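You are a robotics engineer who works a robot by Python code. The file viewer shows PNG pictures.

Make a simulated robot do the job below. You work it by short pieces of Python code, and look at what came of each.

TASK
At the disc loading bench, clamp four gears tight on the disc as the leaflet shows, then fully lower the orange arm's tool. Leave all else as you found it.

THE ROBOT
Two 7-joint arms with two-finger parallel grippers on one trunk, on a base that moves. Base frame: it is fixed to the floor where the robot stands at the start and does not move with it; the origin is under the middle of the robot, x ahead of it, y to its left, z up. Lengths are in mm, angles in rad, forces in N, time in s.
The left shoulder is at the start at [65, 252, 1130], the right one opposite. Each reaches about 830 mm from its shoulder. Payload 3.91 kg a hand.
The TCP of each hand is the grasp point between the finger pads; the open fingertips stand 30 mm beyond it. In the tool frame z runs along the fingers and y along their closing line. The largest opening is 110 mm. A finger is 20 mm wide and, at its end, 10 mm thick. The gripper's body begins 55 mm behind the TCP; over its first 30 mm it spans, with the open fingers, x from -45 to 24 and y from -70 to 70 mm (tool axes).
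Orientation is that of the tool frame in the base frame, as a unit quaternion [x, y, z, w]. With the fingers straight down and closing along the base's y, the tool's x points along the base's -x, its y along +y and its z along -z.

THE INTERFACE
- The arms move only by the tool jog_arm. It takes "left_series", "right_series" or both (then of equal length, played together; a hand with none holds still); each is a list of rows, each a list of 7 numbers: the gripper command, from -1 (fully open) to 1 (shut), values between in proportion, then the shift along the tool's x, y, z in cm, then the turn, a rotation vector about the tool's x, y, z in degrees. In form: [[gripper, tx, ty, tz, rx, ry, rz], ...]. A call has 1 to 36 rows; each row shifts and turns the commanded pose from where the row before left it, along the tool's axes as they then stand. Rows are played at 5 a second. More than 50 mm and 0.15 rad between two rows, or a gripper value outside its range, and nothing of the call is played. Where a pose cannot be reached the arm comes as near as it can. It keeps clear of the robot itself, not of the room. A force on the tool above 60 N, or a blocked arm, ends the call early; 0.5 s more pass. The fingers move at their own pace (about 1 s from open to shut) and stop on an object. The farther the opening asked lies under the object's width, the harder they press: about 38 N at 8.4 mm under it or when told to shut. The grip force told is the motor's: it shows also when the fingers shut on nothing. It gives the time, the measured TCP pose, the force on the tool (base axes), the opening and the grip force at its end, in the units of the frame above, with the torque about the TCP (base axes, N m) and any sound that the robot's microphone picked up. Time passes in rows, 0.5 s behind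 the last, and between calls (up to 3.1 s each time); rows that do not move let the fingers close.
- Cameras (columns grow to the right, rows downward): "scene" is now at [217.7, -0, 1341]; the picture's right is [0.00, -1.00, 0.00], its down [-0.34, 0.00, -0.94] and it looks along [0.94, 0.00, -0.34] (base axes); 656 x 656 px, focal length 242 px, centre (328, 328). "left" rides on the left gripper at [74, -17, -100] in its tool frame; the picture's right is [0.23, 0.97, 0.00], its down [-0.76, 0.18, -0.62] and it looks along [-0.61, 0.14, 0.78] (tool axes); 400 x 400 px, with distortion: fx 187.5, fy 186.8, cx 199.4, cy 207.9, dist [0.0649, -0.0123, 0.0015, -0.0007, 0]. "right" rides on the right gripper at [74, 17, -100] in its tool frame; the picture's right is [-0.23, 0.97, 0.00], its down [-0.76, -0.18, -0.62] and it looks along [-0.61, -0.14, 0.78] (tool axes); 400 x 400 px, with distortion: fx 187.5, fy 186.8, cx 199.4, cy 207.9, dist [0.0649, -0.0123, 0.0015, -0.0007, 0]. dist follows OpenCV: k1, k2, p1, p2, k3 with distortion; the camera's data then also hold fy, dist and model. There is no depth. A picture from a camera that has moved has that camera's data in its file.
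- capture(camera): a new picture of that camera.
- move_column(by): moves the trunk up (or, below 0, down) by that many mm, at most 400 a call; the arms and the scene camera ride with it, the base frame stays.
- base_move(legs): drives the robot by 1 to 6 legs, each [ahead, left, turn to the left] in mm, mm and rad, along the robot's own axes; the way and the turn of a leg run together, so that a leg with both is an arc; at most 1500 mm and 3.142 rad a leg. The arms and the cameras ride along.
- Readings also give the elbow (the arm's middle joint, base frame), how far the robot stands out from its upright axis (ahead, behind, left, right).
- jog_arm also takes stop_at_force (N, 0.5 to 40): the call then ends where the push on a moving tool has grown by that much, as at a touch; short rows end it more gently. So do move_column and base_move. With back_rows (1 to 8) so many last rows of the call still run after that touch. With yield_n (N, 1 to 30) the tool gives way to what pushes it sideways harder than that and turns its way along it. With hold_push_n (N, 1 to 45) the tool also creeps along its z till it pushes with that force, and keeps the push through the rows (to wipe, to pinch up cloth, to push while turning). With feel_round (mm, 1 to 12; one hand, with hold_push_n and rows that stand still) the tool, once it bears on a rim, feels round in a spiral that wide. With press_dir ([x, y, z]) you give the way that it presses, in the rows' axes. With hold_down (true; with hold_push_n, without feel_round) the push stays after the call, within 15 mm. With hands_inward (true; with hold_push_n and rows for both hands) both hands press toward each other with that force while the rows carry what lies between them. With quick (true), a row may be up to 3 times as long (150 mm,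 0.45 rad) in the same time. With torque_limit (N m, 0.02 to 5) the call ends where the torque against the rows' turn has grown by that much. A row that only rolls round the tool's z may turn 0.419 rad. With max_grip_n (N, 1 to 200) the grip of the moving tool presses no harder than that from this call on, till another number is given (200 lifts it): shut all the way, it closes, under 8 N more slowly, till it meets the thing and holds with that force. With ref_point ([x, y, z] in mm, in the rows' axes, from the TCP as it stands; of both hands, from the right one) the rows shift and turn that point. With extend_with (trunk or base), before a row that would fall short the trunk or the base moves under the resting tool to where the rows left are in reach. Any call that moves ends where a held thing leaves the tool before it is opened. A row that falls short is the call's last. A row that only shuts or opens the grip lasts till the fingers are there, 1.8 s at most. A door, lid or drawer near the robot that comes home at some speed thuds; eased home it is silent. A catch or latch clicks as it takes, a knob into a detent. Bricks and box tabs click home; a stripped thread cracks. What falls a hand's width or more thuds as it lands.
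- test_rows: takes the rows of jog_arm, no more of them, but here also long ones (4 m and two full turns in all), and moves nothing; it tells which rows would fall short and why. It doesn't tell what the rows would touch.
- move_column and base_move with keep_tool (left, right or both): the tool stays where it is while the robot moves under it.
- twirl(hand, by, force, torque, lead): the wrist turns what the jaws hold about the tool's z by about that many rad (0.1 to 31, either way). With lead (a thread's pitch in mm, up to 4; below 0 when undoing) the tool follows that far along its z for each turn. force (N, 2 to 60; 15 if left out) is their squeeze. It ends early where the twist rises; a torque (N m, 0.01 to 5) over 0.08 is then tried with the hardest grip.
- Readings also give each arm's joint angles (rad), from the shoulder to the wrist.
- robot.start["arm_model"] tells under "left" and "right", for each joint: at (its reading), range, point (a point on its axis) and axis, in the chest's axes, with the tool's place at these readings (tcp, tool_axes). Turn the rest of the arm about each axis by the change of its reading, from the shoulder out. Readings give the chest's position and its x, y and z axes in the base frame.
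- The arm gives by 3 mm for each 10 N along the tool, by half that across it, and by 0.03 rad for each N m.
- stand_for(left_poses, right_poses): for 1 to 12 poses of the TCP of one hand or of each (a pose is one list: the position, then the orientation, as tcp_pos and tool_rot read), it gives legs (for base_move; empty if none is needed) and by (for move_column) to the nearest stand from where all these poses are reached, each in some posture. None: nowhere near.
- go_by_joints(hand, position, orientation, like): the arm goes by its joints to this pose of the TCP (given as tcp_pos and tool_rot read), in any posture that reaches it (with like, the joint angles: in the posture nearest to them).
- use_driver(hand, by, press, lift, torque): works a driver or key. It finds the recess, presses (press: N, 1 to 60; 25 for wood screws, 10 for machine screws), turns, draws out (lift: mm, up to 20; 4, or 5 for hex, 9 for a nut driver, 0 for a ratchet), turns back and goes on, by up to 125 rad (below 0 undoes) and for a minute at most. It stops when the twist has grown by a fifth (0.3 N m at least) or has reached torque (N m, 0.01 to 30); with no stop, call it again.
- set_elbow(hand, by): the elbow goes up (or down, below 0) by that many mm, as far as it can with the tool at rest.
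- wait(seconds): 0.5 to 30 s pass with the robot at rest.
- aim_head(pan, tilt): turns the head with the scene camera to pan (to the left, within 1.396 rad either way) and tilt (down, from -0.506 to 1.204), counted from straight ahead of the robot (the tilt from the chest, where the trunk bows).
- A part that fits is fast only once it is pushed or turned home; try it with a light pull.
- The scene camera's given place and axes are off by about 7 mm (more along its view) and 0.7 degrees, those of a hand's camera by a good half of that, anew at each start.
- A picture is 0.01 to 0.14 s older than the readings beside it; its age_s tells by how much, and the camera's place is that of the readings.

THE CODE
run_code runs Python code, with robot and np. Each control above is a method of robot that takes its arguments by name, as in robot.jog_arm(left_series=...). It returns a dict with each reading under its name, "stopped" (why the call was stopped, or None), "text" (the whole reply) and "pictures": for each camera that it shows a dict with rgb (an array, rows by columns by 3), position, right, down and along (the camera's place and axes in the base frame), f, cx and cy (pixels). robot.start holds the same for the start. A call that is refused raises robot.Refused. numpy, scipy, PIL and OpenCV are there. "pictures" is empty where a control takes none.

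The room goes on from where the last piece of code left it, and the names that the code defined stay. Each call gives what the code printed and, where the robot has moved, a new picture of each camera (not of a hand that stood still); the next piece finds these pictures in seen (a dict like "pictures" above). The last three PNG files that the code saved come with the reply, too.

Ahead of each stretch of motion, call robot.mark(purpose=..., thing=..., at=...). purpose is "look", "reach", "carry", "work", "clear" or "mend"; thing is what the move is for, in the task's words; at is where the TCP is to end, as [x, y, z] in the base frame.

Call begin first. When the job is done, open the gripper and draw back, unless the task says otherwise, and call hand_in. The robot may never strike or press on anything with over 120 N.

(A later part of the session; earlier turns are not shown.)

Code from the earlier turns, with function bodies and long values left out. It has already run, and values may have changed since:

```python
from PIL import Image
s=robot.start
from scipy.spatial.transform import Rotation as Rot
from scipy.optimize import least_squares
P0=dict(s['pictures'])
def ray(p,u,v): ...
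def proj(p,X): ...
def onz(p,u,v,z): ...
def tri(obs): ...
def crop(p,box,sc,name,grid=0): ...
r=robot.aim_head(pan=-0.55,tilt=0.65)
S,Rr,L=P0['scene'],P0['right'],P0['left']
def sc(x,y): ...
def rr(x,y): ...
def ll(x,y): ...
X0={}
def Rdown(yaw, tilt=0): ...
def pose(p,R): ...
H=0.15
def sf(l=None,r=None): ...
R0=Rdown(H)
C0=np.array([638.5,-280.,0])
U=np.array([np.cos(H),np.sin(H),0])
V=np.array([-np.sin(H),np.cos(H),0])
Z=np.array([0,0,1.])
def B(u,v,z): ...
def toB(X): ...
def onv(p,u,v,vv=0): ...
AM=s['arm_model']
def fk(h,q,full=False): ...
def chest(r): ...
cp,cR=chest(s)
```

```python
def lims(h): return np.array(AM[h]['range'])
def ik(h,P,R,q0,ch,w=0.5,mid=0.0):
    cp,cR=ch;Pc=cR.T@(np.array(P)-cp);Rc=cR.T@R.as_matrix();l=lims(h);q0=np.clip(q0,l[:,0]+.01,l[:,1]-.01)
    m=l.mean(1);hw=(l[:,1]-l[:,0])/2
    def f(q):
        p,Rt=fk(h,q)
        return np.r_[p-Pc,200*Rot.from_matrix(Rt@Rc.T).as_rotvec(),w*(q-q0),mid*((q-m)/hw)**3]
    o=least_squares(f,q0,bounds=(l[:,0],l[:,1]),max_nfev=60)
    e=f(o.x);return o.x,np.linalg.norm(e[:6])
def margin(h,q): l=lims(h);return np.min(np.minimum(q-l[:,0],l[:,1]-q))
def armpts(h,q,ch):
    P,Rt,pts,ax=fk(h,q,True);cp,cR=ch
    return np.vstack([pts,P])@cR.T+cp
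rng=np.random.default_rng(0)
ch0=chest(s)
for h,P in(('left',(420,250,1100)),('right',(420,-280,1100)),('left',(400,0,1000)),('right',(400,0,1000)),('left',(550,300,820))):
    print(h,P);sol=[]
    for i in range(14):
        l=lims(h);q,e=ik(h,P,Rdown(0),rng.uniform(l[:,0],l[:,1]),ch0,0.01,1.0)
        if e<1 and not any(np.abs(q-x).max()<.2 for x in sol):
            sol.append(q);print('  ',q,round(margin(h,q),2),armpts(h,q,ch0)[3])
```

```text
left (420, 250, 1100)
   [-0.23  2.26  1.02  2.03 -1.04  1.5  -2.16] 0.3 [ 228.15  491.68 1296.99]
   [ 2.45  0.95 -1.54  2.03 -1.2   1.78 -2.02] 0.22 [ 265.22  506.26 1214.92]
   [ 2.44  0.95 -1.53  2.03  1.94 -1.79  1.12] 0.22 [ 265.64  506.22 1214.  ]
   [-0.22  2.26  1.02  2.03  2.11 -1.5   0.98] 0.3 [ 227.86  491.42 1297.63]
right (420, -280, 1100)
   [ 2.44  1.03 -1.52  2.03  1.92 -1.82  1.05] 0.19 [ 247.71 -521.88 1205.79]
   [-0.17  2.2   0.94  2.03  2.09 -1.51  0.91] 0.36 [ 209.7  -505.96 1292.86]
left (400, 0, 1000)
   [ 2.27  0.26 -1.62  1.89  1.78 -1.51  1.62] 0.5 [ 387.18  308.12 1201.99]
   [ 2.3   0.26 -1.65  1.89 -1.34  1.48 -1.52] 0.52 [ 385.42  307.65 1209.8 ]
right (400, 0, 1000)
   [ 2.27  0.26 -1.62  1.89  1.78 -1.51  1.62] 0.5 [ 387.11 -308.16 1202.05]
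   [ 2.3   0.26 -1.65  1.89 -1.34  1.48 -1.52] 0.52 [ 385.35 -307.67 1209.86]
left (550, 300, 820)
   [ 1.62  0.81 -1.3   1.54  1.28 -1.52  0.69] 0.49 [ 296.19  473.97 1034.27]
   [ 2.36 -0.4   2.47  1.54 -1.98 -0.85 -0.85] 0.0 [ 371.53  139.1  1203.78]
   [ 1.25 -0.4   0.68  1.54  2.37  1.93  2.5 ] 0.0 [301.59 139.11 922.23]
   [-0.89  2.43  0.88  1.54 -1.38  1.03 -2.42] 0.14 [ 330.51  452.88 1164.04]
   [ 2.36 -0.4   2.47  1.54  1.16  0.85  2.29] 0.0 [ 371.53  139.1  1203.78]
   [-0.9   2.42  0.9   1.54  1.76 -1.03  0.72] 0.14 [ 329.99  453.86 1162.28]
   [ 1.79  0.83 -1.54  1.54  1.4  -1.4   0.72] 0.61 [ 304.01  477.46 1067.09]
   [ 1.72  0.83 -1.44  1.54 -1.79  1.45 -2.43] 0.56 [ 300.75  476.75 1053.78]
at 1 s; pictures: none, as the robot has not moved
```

```python
last=r
def upd(o):
    global last
    if 'left_tcp_pos' in o and 'right_tcp_pos' in o: last=o
    else:
        last=dict(last);last.update(o)
    return o
def cur(h): return np.array(last[h+'_tcp_pos'],float),Rot.from_quat(last[h+'_tool_rot'])
def show(o,hs=('left','right')):
    print('t',o.get('t'),'stopped',o.get('stopped'))
    for h in hs:
        if h+'_tcp_pos' not in o: continue
        P=np.array(o[h+'_tcp_pos']);R=Rot.from_quat(o[h+'_tool_rot'])
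        e=(R*Rot.from_quat([0,1,0,0]).inv()).as_euler('ZYX')
        print(h,P,'B',toB(P),'yaw/tilt/roll',np.round([e[0],-e[1],e[2]],3),'F',o[h+'_wrist_force'],'M',o[h+'_moment'],'w',o[h+'_width'],'g',o[h+'_gripper_force'])
        print('   q',o[h+'_joint angles'],'elbowB',toB(o[h+'_elbow']))
    known=('t:','left_','right_','trunk travel','robot x','stands out','chest ','head pan')
    for ln in o['text'].split('\n'):
        if not ln.startswith(known): print('  >>',ln)
def body(o):
    for k in('trunk travel left (down, up)','robot x, y, heading','stands out','chest position','chest axes','head pan, tilt'): print(k,o[k])
G={'left':-1.,'right':-1.}
def gw(w): return float(np.clip(1-2*w/110.,-1,1))
def mkrows(P0_,R0_,poses):
    rows=[];P,R=P0_,R0_
    for Pn,Rn,g in poses:
        d=R.inv().apply(Pn-P)/10;rv=np.degrees((R.inv()*Rn).as_rotvec())
        rows.append([float(g)]+[float(x) for x in d]+[float(x) for x in rv]);P,R=Pn,Rn
    return rows
def plan(h,wps,step=44,astep=0.13,blend=40,ease=True,start=None,g0=None,endstep=None):
    # wps: list of (P,R or None,grip or None); returns poses, corners rounded, eased at both ends
    P,R=start if start else cur(h);g=G[h] if g0 is None else g0
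    Ps=[P];Rs=[R];gs=[g]
    for w in wps:
        Ps.append(np.array(w[0],float));Rs.append(w[1] if len(w)>1 and w[1] is not None else Rs[-1]);gs.append(w[2] if len(w)>2 and w[2] is not None else gs[-1])
    n=len(Ps);Ls=[max(np.linalg.norm(Ps[i+1]-Ps[i]),(Rs[i].inv()*Rs[i+1]).magnitude()*step/astep,1e-6) for i in range(n-1)]
    cum=np.r_[0,np.cumsum(Ls)]
    def lin(sv):
        i=int(np.clip(np.searchsorted(cum,sv)-1,0,n-2));t=np.clip((sv-cum[i])/Ls[i],0,1)
        return Ps[i]+(Ps[i+1]-Ps[i])*t,Rs[i]*Rot.from_rotvec((Rs[i].inv()*Rs[i+1]).as_rotvec()*t),gs[i]+(gs[i+1]-gs[i])*t
    def at(sv):
        p,R_,g_=lin(sv)
        for i in range(1,n-1):
            b=min(blend,Ls[i-1]/2,Ls[i]/2)
            if abs(sv-cum[i])<b:
                t=(sv-cum[i]+b)/(2*b);a=lin(cum[i]-b)[0];c=lin(cum[i]+b)[0]
                p=(1-t)**2*a+2*t*(1-t)*Ps[i]+t*t*c
        return p,R_,g_
    T=cum[-1];head=[.45,.8] if ease else [];tail=([.75,.45,.2] if endstep is None else endstep) if ease else []
    m=int(np.ceil(T/step-sum(head)-sum(tail)))
    if m>=0: w=np.array(head+[1]*m+tail)
    else:
        k=max(1,int(np.ceil(T/step*1.8))) if ease else max(1,int(np.ceil(T/step)))
        w=np.sin(np.pi*(np.arange(k)+.7)/(k+.2)) if k>1 else np.ones(1)
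    ss=np.cumsum(w)/w.sum()*T
    return [at(x) for x in ss]
def play(L_=None,R_=None,**kw):
    ser={}
    for h,ps in(('left',L_),('right',R_)):
        if ps: ser[h]=mkrows(*cur(h),ps)
    n=max(len(v) for v in ser.values())
    for h in ser: ser[h]+= [[ser[h][-1][0],0,0,0,0,0,0]]*(n-len(ser[h]))
    for i in range(0,n,36):
        o=upd(robot.jog_arm(**{h+'_series':v[i:i+36] for h,v in ser.items()},**kw))
        for h in ser: G[h]=ser[h][min(i+35,n-1)][0]
        if o['stopped']: break
    return o
def test(h,ps):
    o=robot.test_rows(**{h+'_series':mkrows(*cur(h),ps)[:36]});return o['text']
print('leaf top',toB(onv(S,461.5,340,-160)),toB(onv(S,583.5,333,-593)))
pl=plan('left',[((400,270,1140),Rdown(0))])
print(test('left',pl))
qr,e=ik('right',(400,-270,1140),Rdown(0),[2.3,.9,-1.55,2,1.9,-1.7,1.1],ch0,0.01,1.0);print(qr,e)
```

```text
leaf top [ 231.82 -160.   1056.39] [ 227.25 -593.   1055.69]
every row is in reach
[ 2.52  1.   -1.48  2.03  2.03 -1.88  1.11] 0.004969268015561177
at 1 s; pictures: scene
```

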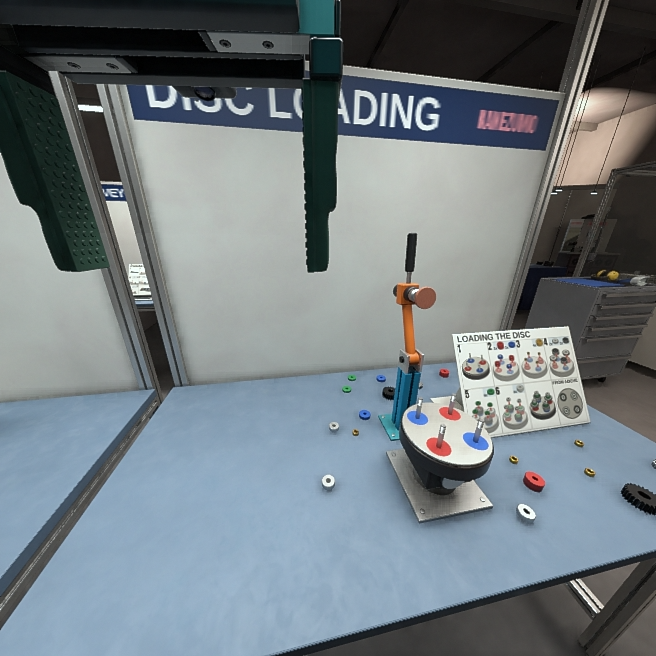

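```python
robot.mark(purpose='reach',thing='ready pose over the disc loading bench',at=[400,270,1140])
o=play(L_=pl);show(o)
robot.mark(purpose='reach',thing='ready pose over the disc loading bench',at=[400,-330,1140])
qr,e=ik('right',(400,-330,1140),Rdown(0),qr,ch0,0.01,1.0)
o=upd(robot.go_by_joints(hand='right',position=[400,-330,1140],orientation=[0,1,0,0],like=[float(x) for x in qr]));show(o)
robot.mark(purpose='look',thing='parts on the bench',at=[400,-330,1140])
o=upd(robot.aim_head(pan=-0.3,tilt=0.9));show(o);body(o)
```

```text
t 3.4 stopped None
left [ 398.1  269.7 1141.1] B [-155.55  579.45 1141.1 ] yaw/tilt/roll [ 0.  0. -0.] F [0.0, 0.7, 0.1] M [-0.01, -0.02, 0.04] w 110.2 g 0.0
   q [2.616, 1.005, -1.602, 2.03, 2.053, -1.829, 1.082] elbowB [-280.28  849.63 1240.8 ]
right [ 334.2 -274.1 1281.6] B [-300.     51.31 1281.6 ] yaw/tilt/roll [ 0. -0.  0.] F [-0.9, 0.3, 0.7] M [-0.04, 0.0, -0.01] w 109.9 g 0.1
   q [0.342, 2.346, 0.853, 1.845, -0.625, 1.812, -2.335] elbowB [-545.97 -111.36 1375.6 ]
  >> left joints allow a turn about the tool's z of: [4.189, -1.92]
t 10.0 stopped None
left [ 398.4  269.3 1141. ] B [-155.32  579.01 1141.  ] yaw/tilt/roll [ 0. -0. -0.] F [-0.3, 0.2, -1.1] M [0.0, 0.03, 0.01] w 110.2 g 0.2
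   q [2.625, 1.004, -1.606, 2.026, 2.056, -1.829, 1.082] elbowB [-278.23  849.11 1240.3 ]
right [ 400.7 -330.7 1139.1] B [-242.71  -14.59 1139.1 ] yaw/tilt/roll [-0.  0.  0.] F [-0.4, -0.4, -0.2] M [-0.03, -0.01, 0.0] w 109.9 g 0.0
   q [2.492, 1.141, -1.45, 1.997, 1.979, -1.953, 0.949] elbowB [-460.17 -194.72 1204.8 ]
t 11.4 stopped None
left [ 398.4  269.4 1141. ] B [-155.3   579.11 1141.  ] yaw/tilt/roll [ 0. -0. -0.] F [0.2, -0.4, 0.0] M [0.02, -0.01, 0.01] w 110.2 g 0.0
   q [2.625, 1.004, -1.606, 2.026, 2.056, -1.829, 1.082] elbowB [-277.59  848.71 1240.8 ]
right [ 400.9 -330.5 1139.1] B [-242.48  -14.43 1139.1 ] yaw/tilt/roll [-0.  0. -0.] F [-0.3, -0.8, -0.4] M [-0.01, -0.03, 0.01] w 109.9 g 0.0
   q [2.494, 1.138, -1.45, 1.997, 1.976, -1.958, 0.951] elbowB [-460.   -195.65 1201.2 ]
trunk travel left (down, up) [-394.0, 121.0]
robot x, y, heading [0.6, 0.9, 0.002]
stands out [451.0, 294.0, 583.0, 611.0]
chest position [47.5, -0.1, 1137.4]
chest axes [[0.8872, 0.0, -0.4614], [0.0, 1.0, 0.0], [0.4614, 0.0, 0.8872]]
head pan, tilt [-0.3, 0.901]
at 11 s; pictures: scene, right, left
```

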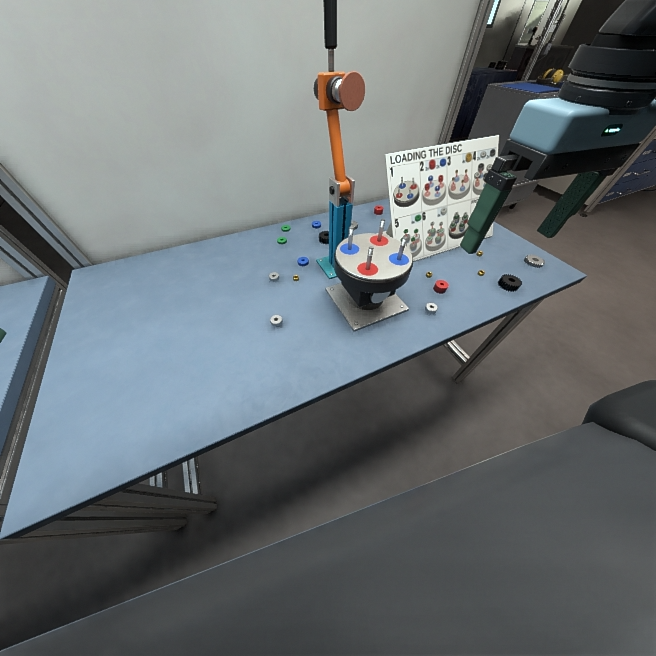

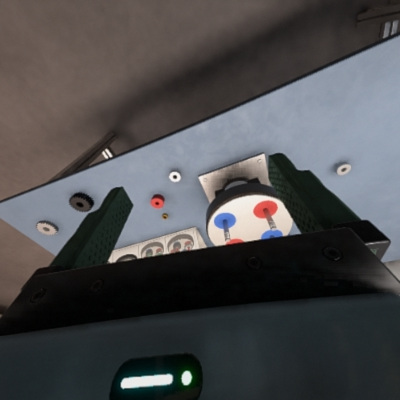

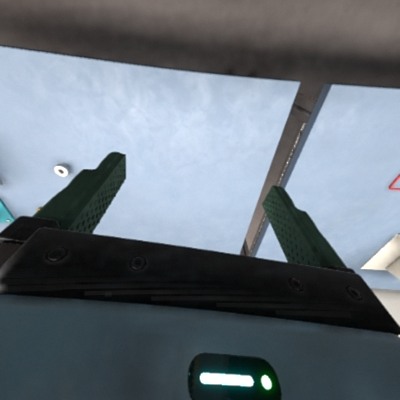

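```python
P2=dict(seen);S2=P2['scene']
print({a:b for a,b in S2.items() if a!='rgb'})
crop(S2,(250,160,450,340),6.5,'a.png',20)
crop(S2,(400,120,600,330),6,'b.png',20)
crop(P2['right'],(20,140,380,260),4,'c.png',20)
```

```text
{'position': array([ 194.2,  -23.9, 1288.8]), 'right': array([-0.3 , -0.96,  0.  ]), 'down': array([-0.75,  0.23, -0.62]), 'along': array([ 0.59, -0.18, -0.78]), 'f': 241.7, 'cx': 328.0, 'cy': 328.0, 'age_s': 0.071}
at 11 s; pictures: a.png, b.png, c.png
```

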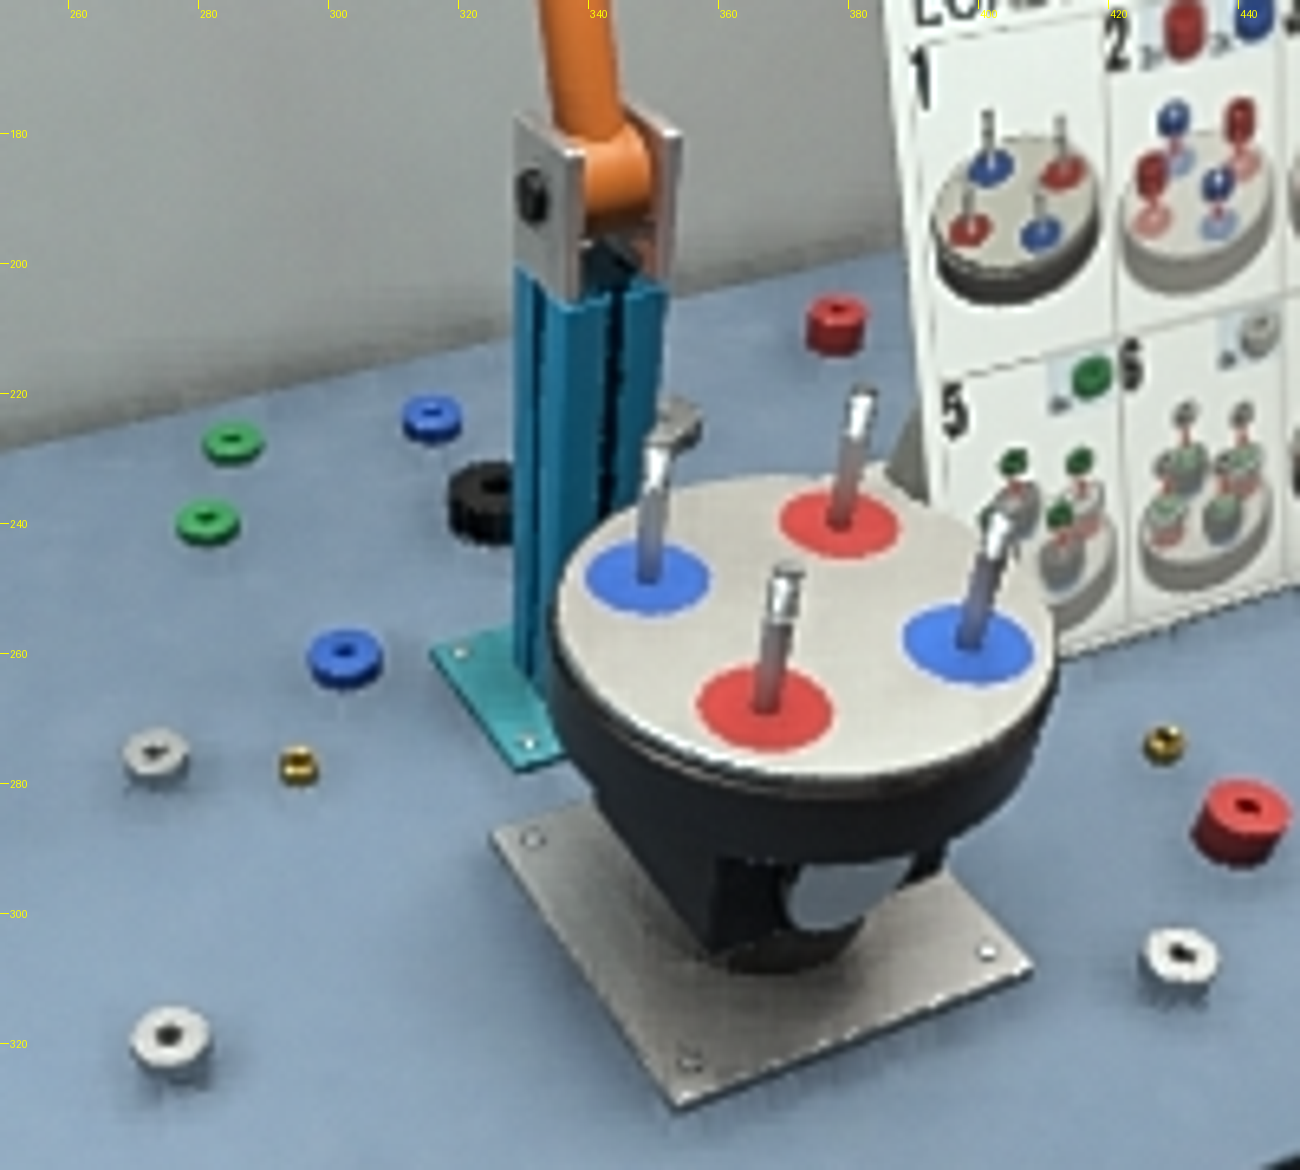

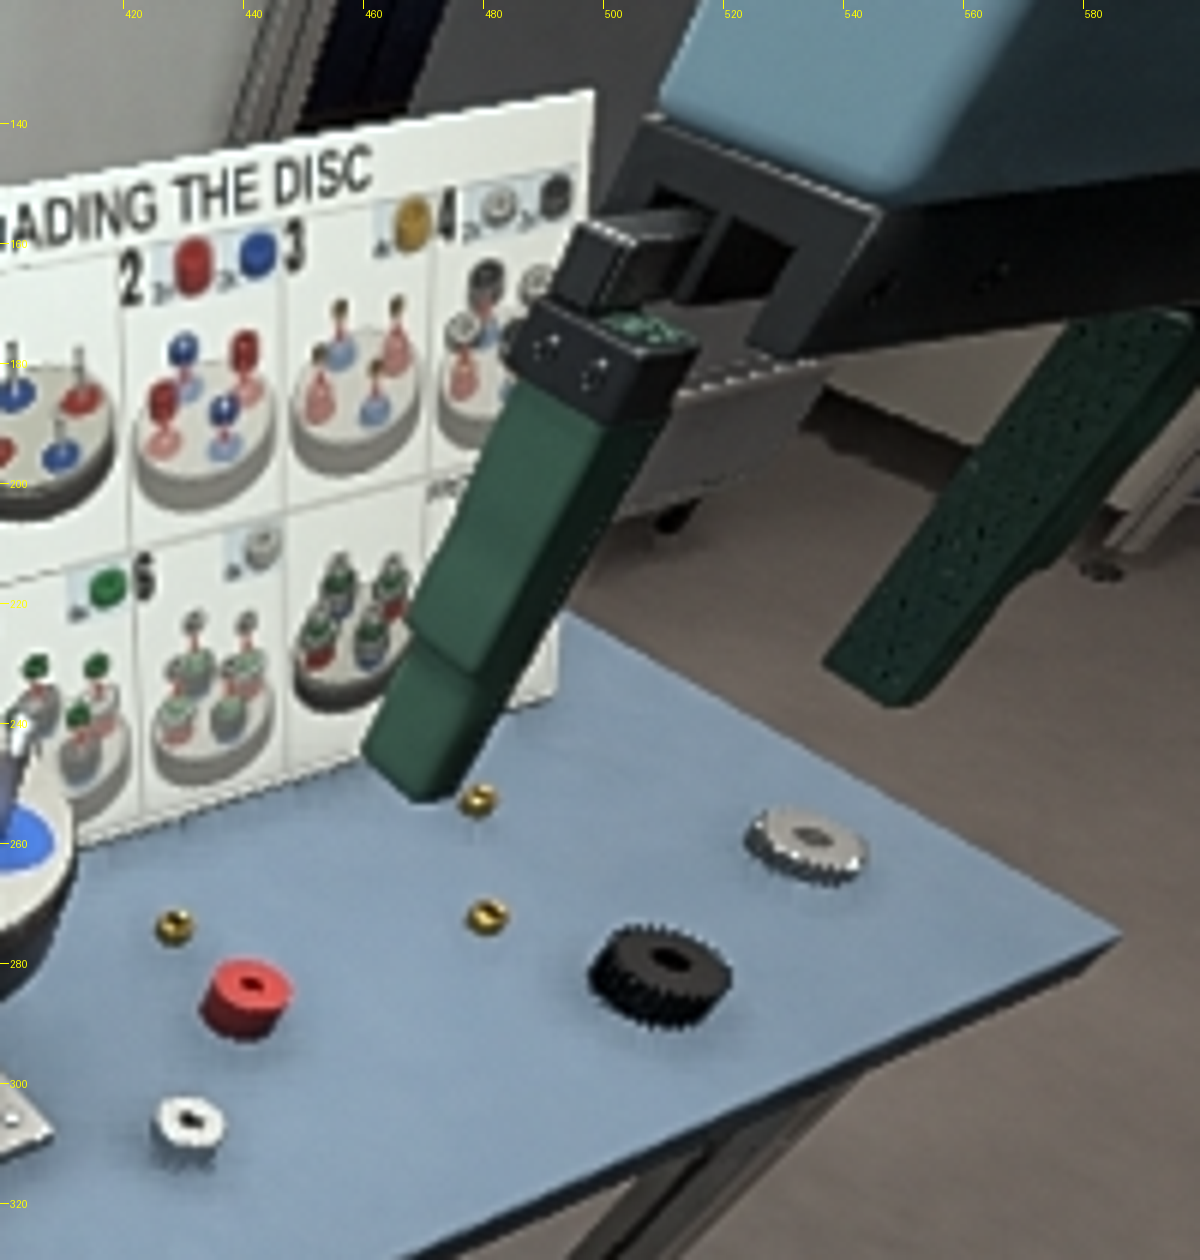

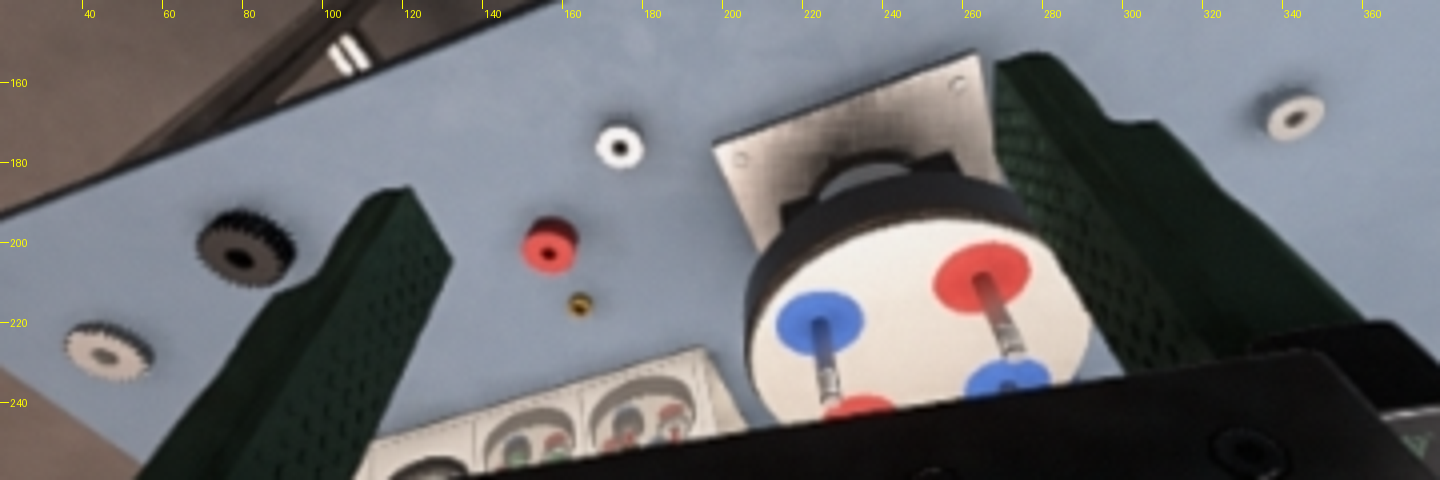

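```python
pl=plan('left',[((430,290,1120),Rdown(-2.2,0.35),gw(70))])
t=test('left',pl);print(len(pl),t)
if 'every row' in t:
    robot.mark(purpose='look',thing='clearance between trunk and bench',at=[430,290,1120])
    o=play(L_=pl);show(o)
```

```text
20 every row is in reach
t 15.7 stopped None
left [ 432.2  292.  1119.4] B [-118.5   596.41 1119.4 ] yaw/tilt/roll [-2.2   0.35 -0.  ] F [-0.4, -0.3, -0.5] M [0.02, -0.01, 0.01] w 70.0 g 0.0
   q [2.258, 1.045, -1.344, 1.789, 2.138, -1.869, -1.283] elbowB [-263.19  853.62 1179.6 ]
right [ 400.9 -330.4 1139.1] B [-242.46  -14.33 1139.1 ] yaw/tilt/roll [-0.  0. -0.] F [1.3, -0.5, 0.0] M [-0.02, 0.01, -0.02] w 109.9 g 0.0
   q [2.513, 1.141, -1.494, 2.002, 1.976, -1.937, 0.944] elbowB [-462.86 -191.78 1209.  ]
  >> left joints allow a turn about the tool's z of: [1.745, -4.538]
at 16 s; pictures: scene, left
```

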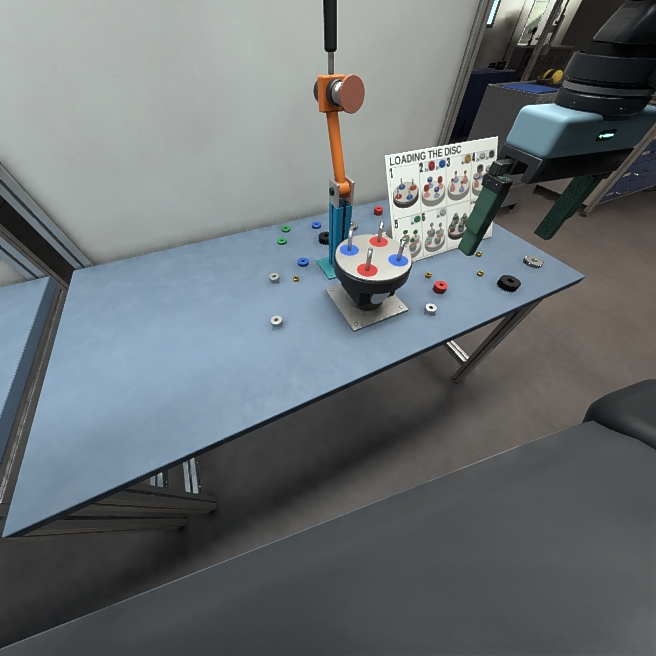

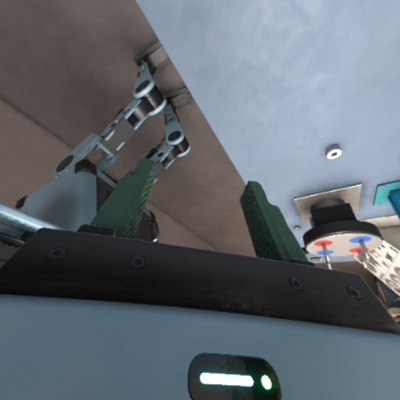

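```python
P3=dict(seen);L3=P3['left']
im=crop(L3,(0,20,220,260),5,None,20)
from PIL import ImageDraw
d=ImageDraw.Draw(im)
for y,col in((130,'red'),(0,'lime')):
  for x in(0,100,200):
    pp=proj(L3,[(x,y,z) for z in (0,200,400,600,785,900)])
    pp=[((a+.5)*5,(b+.5-20)*5) for a,b in pp]
    d.line(pp,fill=col)
    for q_,z in zip(pp,(0,200,400,600,785,900)): d.text(q_,f'{x},{z}',fill=col)
im.save('a.png')
```

```text
at 16 s; pictures: a.png
```

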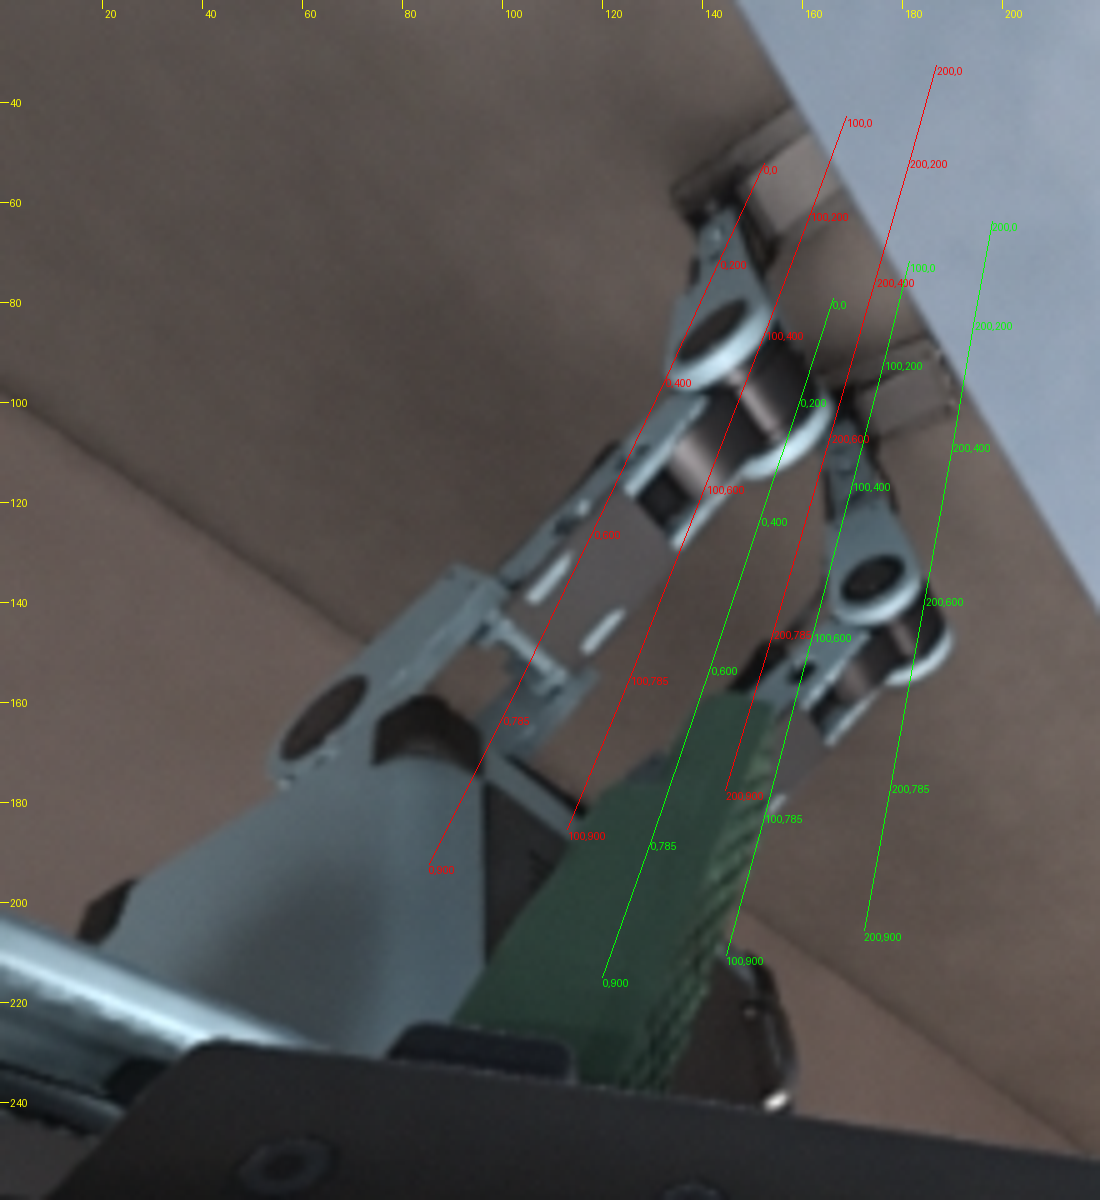

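```python
import time
robot.mark(purpose='clear',thing='left hand to its ready pose',at=[370,230,1120])
o=play(L_=plan('left',[((370,230,1120),Rdown(-0.5),gw(60))]));show(o,['left'])
robot.mark(purpose='look',thing='way to the right end of the bench',at=[370,230,1120])
o=upd(robot.aim_head(pan=-1.1,tilt=0.6));body(o)
```

```text
t 19.2 stopped None
left [ 370.4  229.6 1119.9] B [-188.94  543.94 1119.9 ] yaw/tilt/roll [-0.5 -0.   0. ] F [0.4, 0.0, -0.1] M [-0.01, -0.02, 0.03] w 60.2 g 0.2
   q [2.576, 0.951, -1.56, 2.162, 2.073, -1.761, 0.761] elbowB [-264.41  835.5  1239.8 ]
  >> left joints allow a turn about the tool's z of: [3.84, -2.269]
trunk travel left (down, up) [-394.0, 121.0]
robot x, y, heading [0.6, 0.9, 0.002]
stands out [451.0, 293.0, 570.0, 611.0]
chest position [47.3, 0.5, 1139.9]
chest axes [[0.8878, 0.0, -0.4603], [0.0, 1.0, 0.0], [0.4603, 0.0, 0.8878]]
head pan, tilt [-1.098, 0.602]
at 21 s; pictures: scene, left
```

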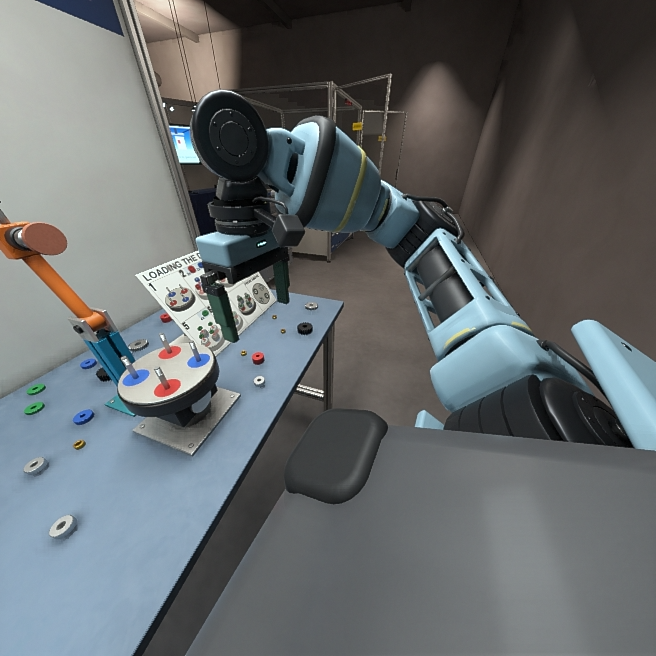

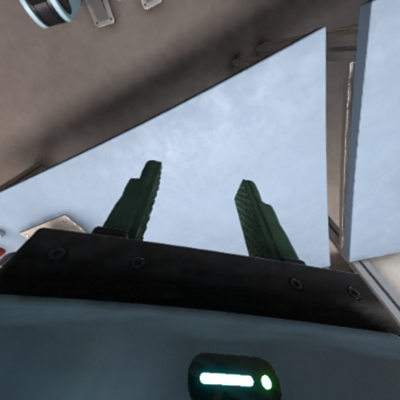

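```python
P4=dict(seen);S4=P4['scene']
im=Image.fromarray(np.clip(255*(S4['rgb']/255.)**0.6,0,255).astype(np.uint8))
crop(np.array(im),(160,60,656,450),2.8,'a.png',20)
crop(S4,(0,220,360,480),4,'b.png',20)
for u,v in((330,262),(290,258),(410,350),(330,408),(480,300),(520,350),(455,235)): print((u,v),toB(onz(S4,u,v,0)))
ap=armpts('right',last['right_joint angles'],chest(last));print(ap,proj(S4,ap))
print(toB(onz(S4,138,345,795)),toB(onz(S4,165,316,805)))
```

```text
(330, 262) [  722.05 -3326.26     0.  ]
(290, 258) [ 1413.17 -3300.9      0.  ]
(410, 350) [ -601.74 -1459.8      0.  ]
(330, 408) [-139.57 -686.72    0.  ]
(480, 300) [-1323.17 -2651.36     0.  ]
(520, 350) [-1487.66 -1755.63     0.  ]
(455, 235) [-1332.48 -5835.34     0.  ]
[[  65.06 -181.5  1130.69]
 [  65.06 -251.5  1130.69]
 [ 102.19 -342.2  1149.68]
 [ 211.88 -541.36 1208.49]
 [ 285.42 -486.77 1255.15]
 [ 399.67 -328.97 1330.57]
 [ 399.66 -329.14 1275.6 ]
 [ 399.67 -329.58 1140.52]] [[549.6  549.14]
 [530.38 445.45]
 [484.   348.59]
 [422.08 237.92]
 [373.84 209.45]
 [233.47 145.79]
 [243.64 202.68]
 [261.33 301.52]]
[ 386.24 -148.55  795.  ] [ 441.39 -314.04  805.  ]
at 21 s; pictures: a.png, b.png
```

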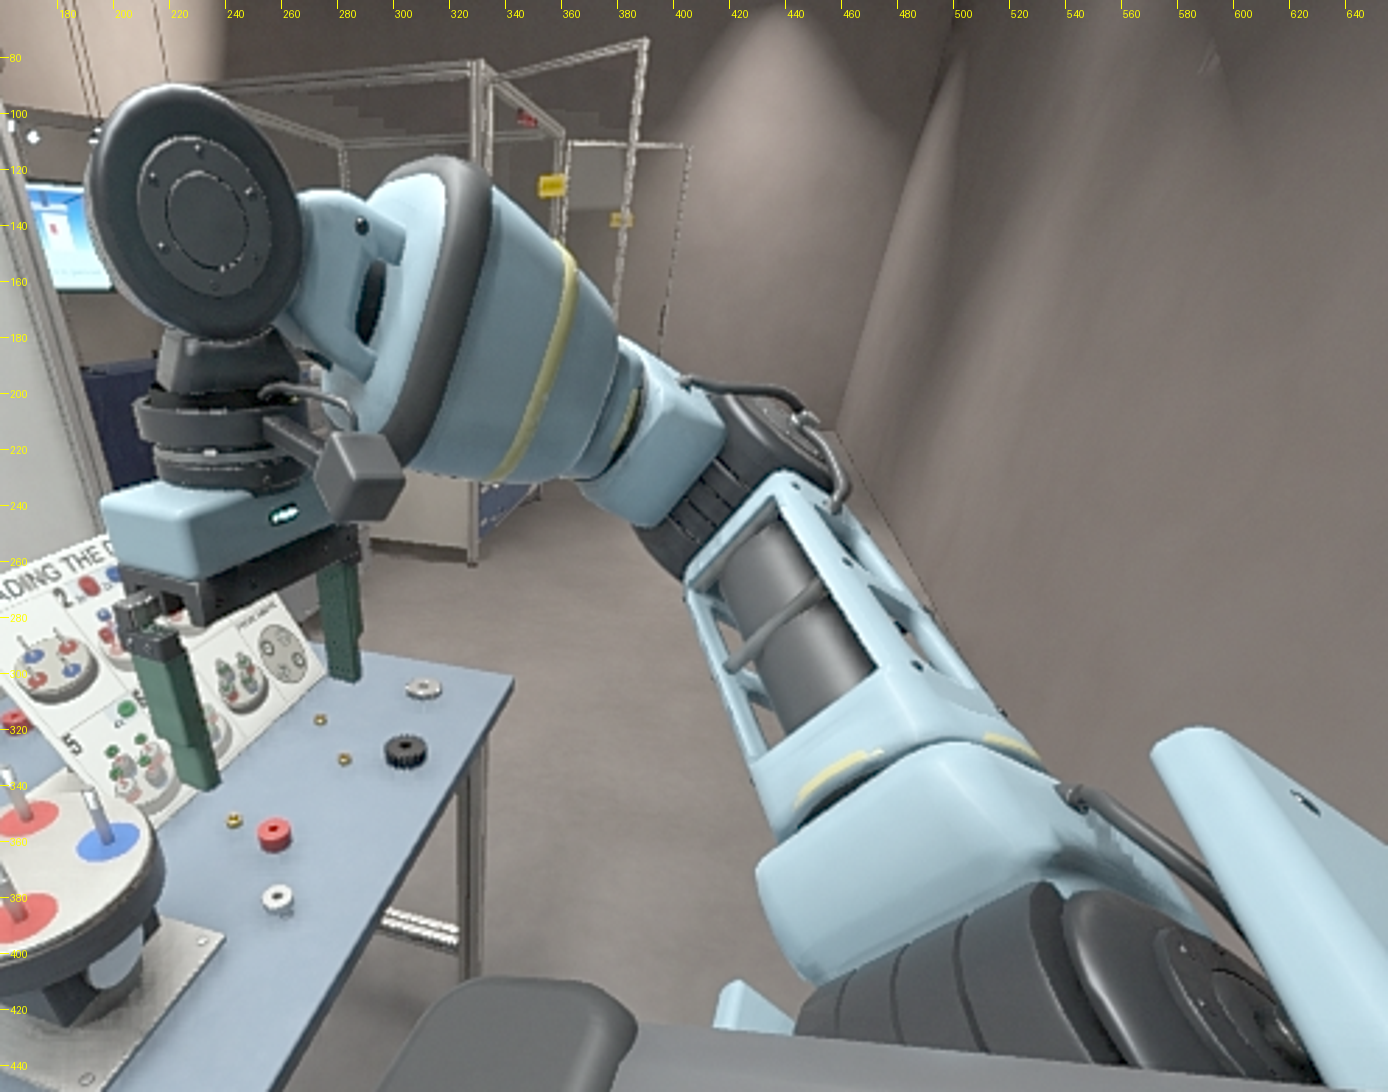

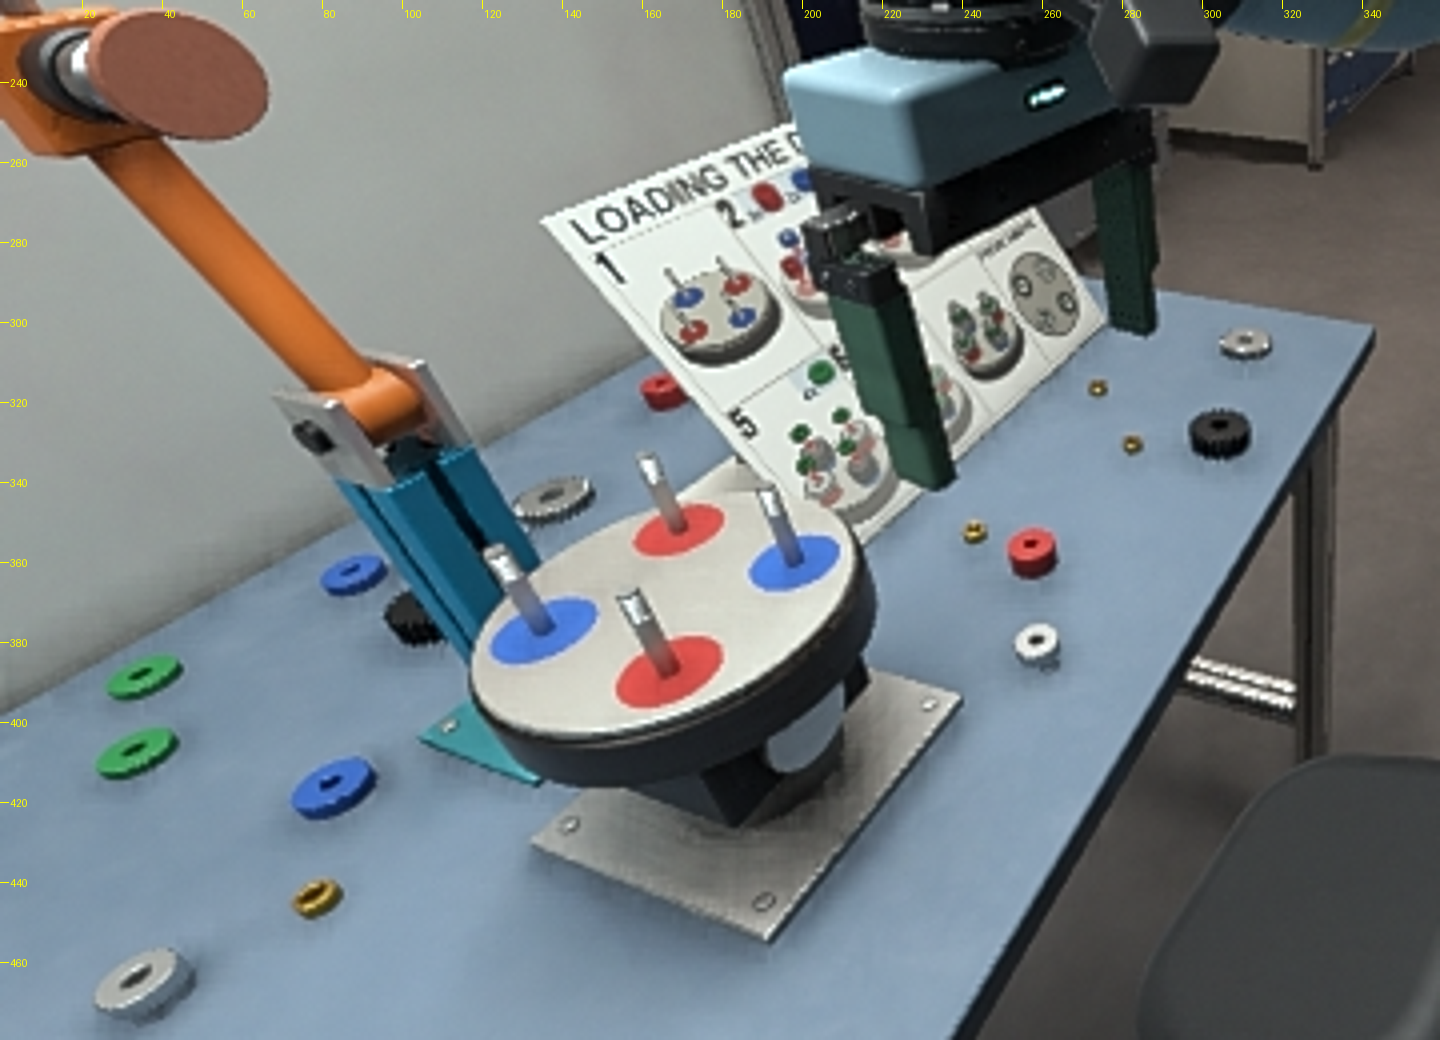

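```python
def leg_to(u,v,hd,frm=None):
    x,y,th=frm if frm is not None else last['robot x, y, heading']
    T=B(u,v,0);d=np.array([T[0]-x,T[1]-y]);c,s_=np.cos(th),np.sin(th)
    dl=np.array([c*d[0]+s_*d[1],-s_*d[0]+c*d[1]]);a=H+hd-th
    if abs(a)>1e-4:
        Vm=np.array([[np.sin(a),-(1-np.cos(a))],[1-np.cos(a),np.sin(a)]])/a;dl=np.linalg.solve(Vm,dl)
    return [float(dl[0]),float(dl[1]),float(a)],(T[0],T[1],H+hd)
def where():
    x,y,th=last['robot x, y, heading'];return np.r_[toB([x,y,0])[:2],th-H]
lg,_=leg_to(-400,20,0);print(lg)
robot.mark(purpose='reach',thing='stand in front of the disc',at=[float(x) for x in B(0,-310,1139)])
o=upd(robot.base_move(legs=[lg]));show(o);body(o);print(where())
o=upd(robot.aim_head(pan=0,tilt=0.85));body(o)
```

```text
[214.5425797750844, -338.4594377718474, 0.148]
t 24.4 stopped None
left [ 570.9  -35.8 1119.6] B [ -30.35  251.56 1119.6 ] yaw/tilt/roll [-0.35  0.    0.  ] F [0.0, -0.1, -0.1] M [0.0, 0.0, 0.0] w 60.2 g 0.0
   q [2.576, 0.953, -1.56, 2.162, 2.073, -1.759, 0.757] elbowB [-146.72  528.16 1241.  ]
right [ 685.7 -584.8 1140.8] B [   1.12 -308.43 1140.8 ] yaw/tilt/roll [ 0.15  0.   -0.  ] F [-0.3, 0.2, 0.3] M [0.01, -0.03, 0.01] w 109.9 g 0.0
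   q [2.522, 1.14, -1.491, 1.998, 1.981, -1.943, 0.944] elbowB [-183.71 -521.6  1207.7 ]
trunk travel left (down, up) [-394.0, 121.0]
robot x, y, heading [238.6, -319.8, 0.147]
stands out [451.0, 294.0, 571.0, 610.0]
chest position [286.3, -310.4, 1139.5]
chest axes [[0.8777, 0.1346, -0.46], [-0.1519, 0.9884, -0.0007], [0.4545, 0.0705, 0.8879]]
head pan, tilt [-1.098, 0.602]
[-401.36   20.41   -0.  ]
trunk travel left (down, up) [-394.0, 121.0]
robot x, y, heading [238.9, -320.1, 0.147]
stands out [451.0, 293.0, 570.0, 611.0]
chest position [287.9, -312.4, 1139.6]
chest axes [[0.8775, 0.1348, -0.4603], [-0.1519, 0.9884, 0.0], [0.455, 0.0699, 0.8878]]
head pan, tilt [0.002, 0.852]
at 26 s; pictures: scene, right, left
```

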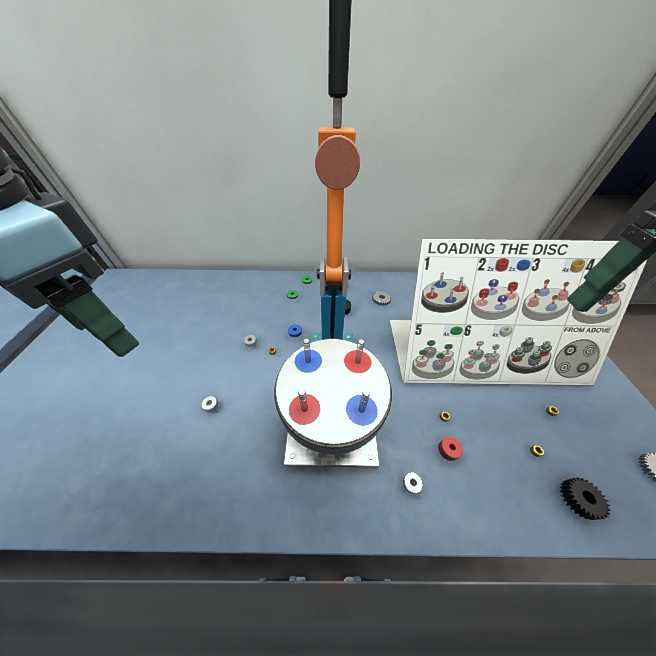

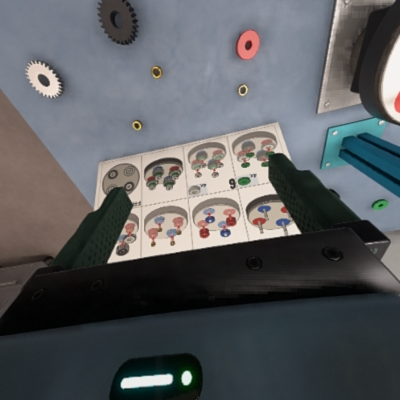

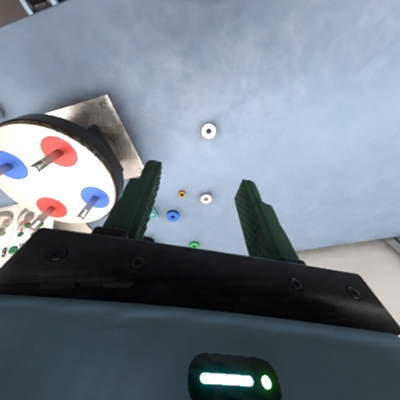

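```python
P5=dict(seen);S5=P5['scene']
crop(S5,(390,230,650,395),5.5,'a.png')
crop(P5['right'],(85,110,305,270),6.5,'b.png')
crop(S5,(190,260,480,510),5,'c.png',20)
```

```text
at 26 s; pictures: a.png, b.png, c.png
```

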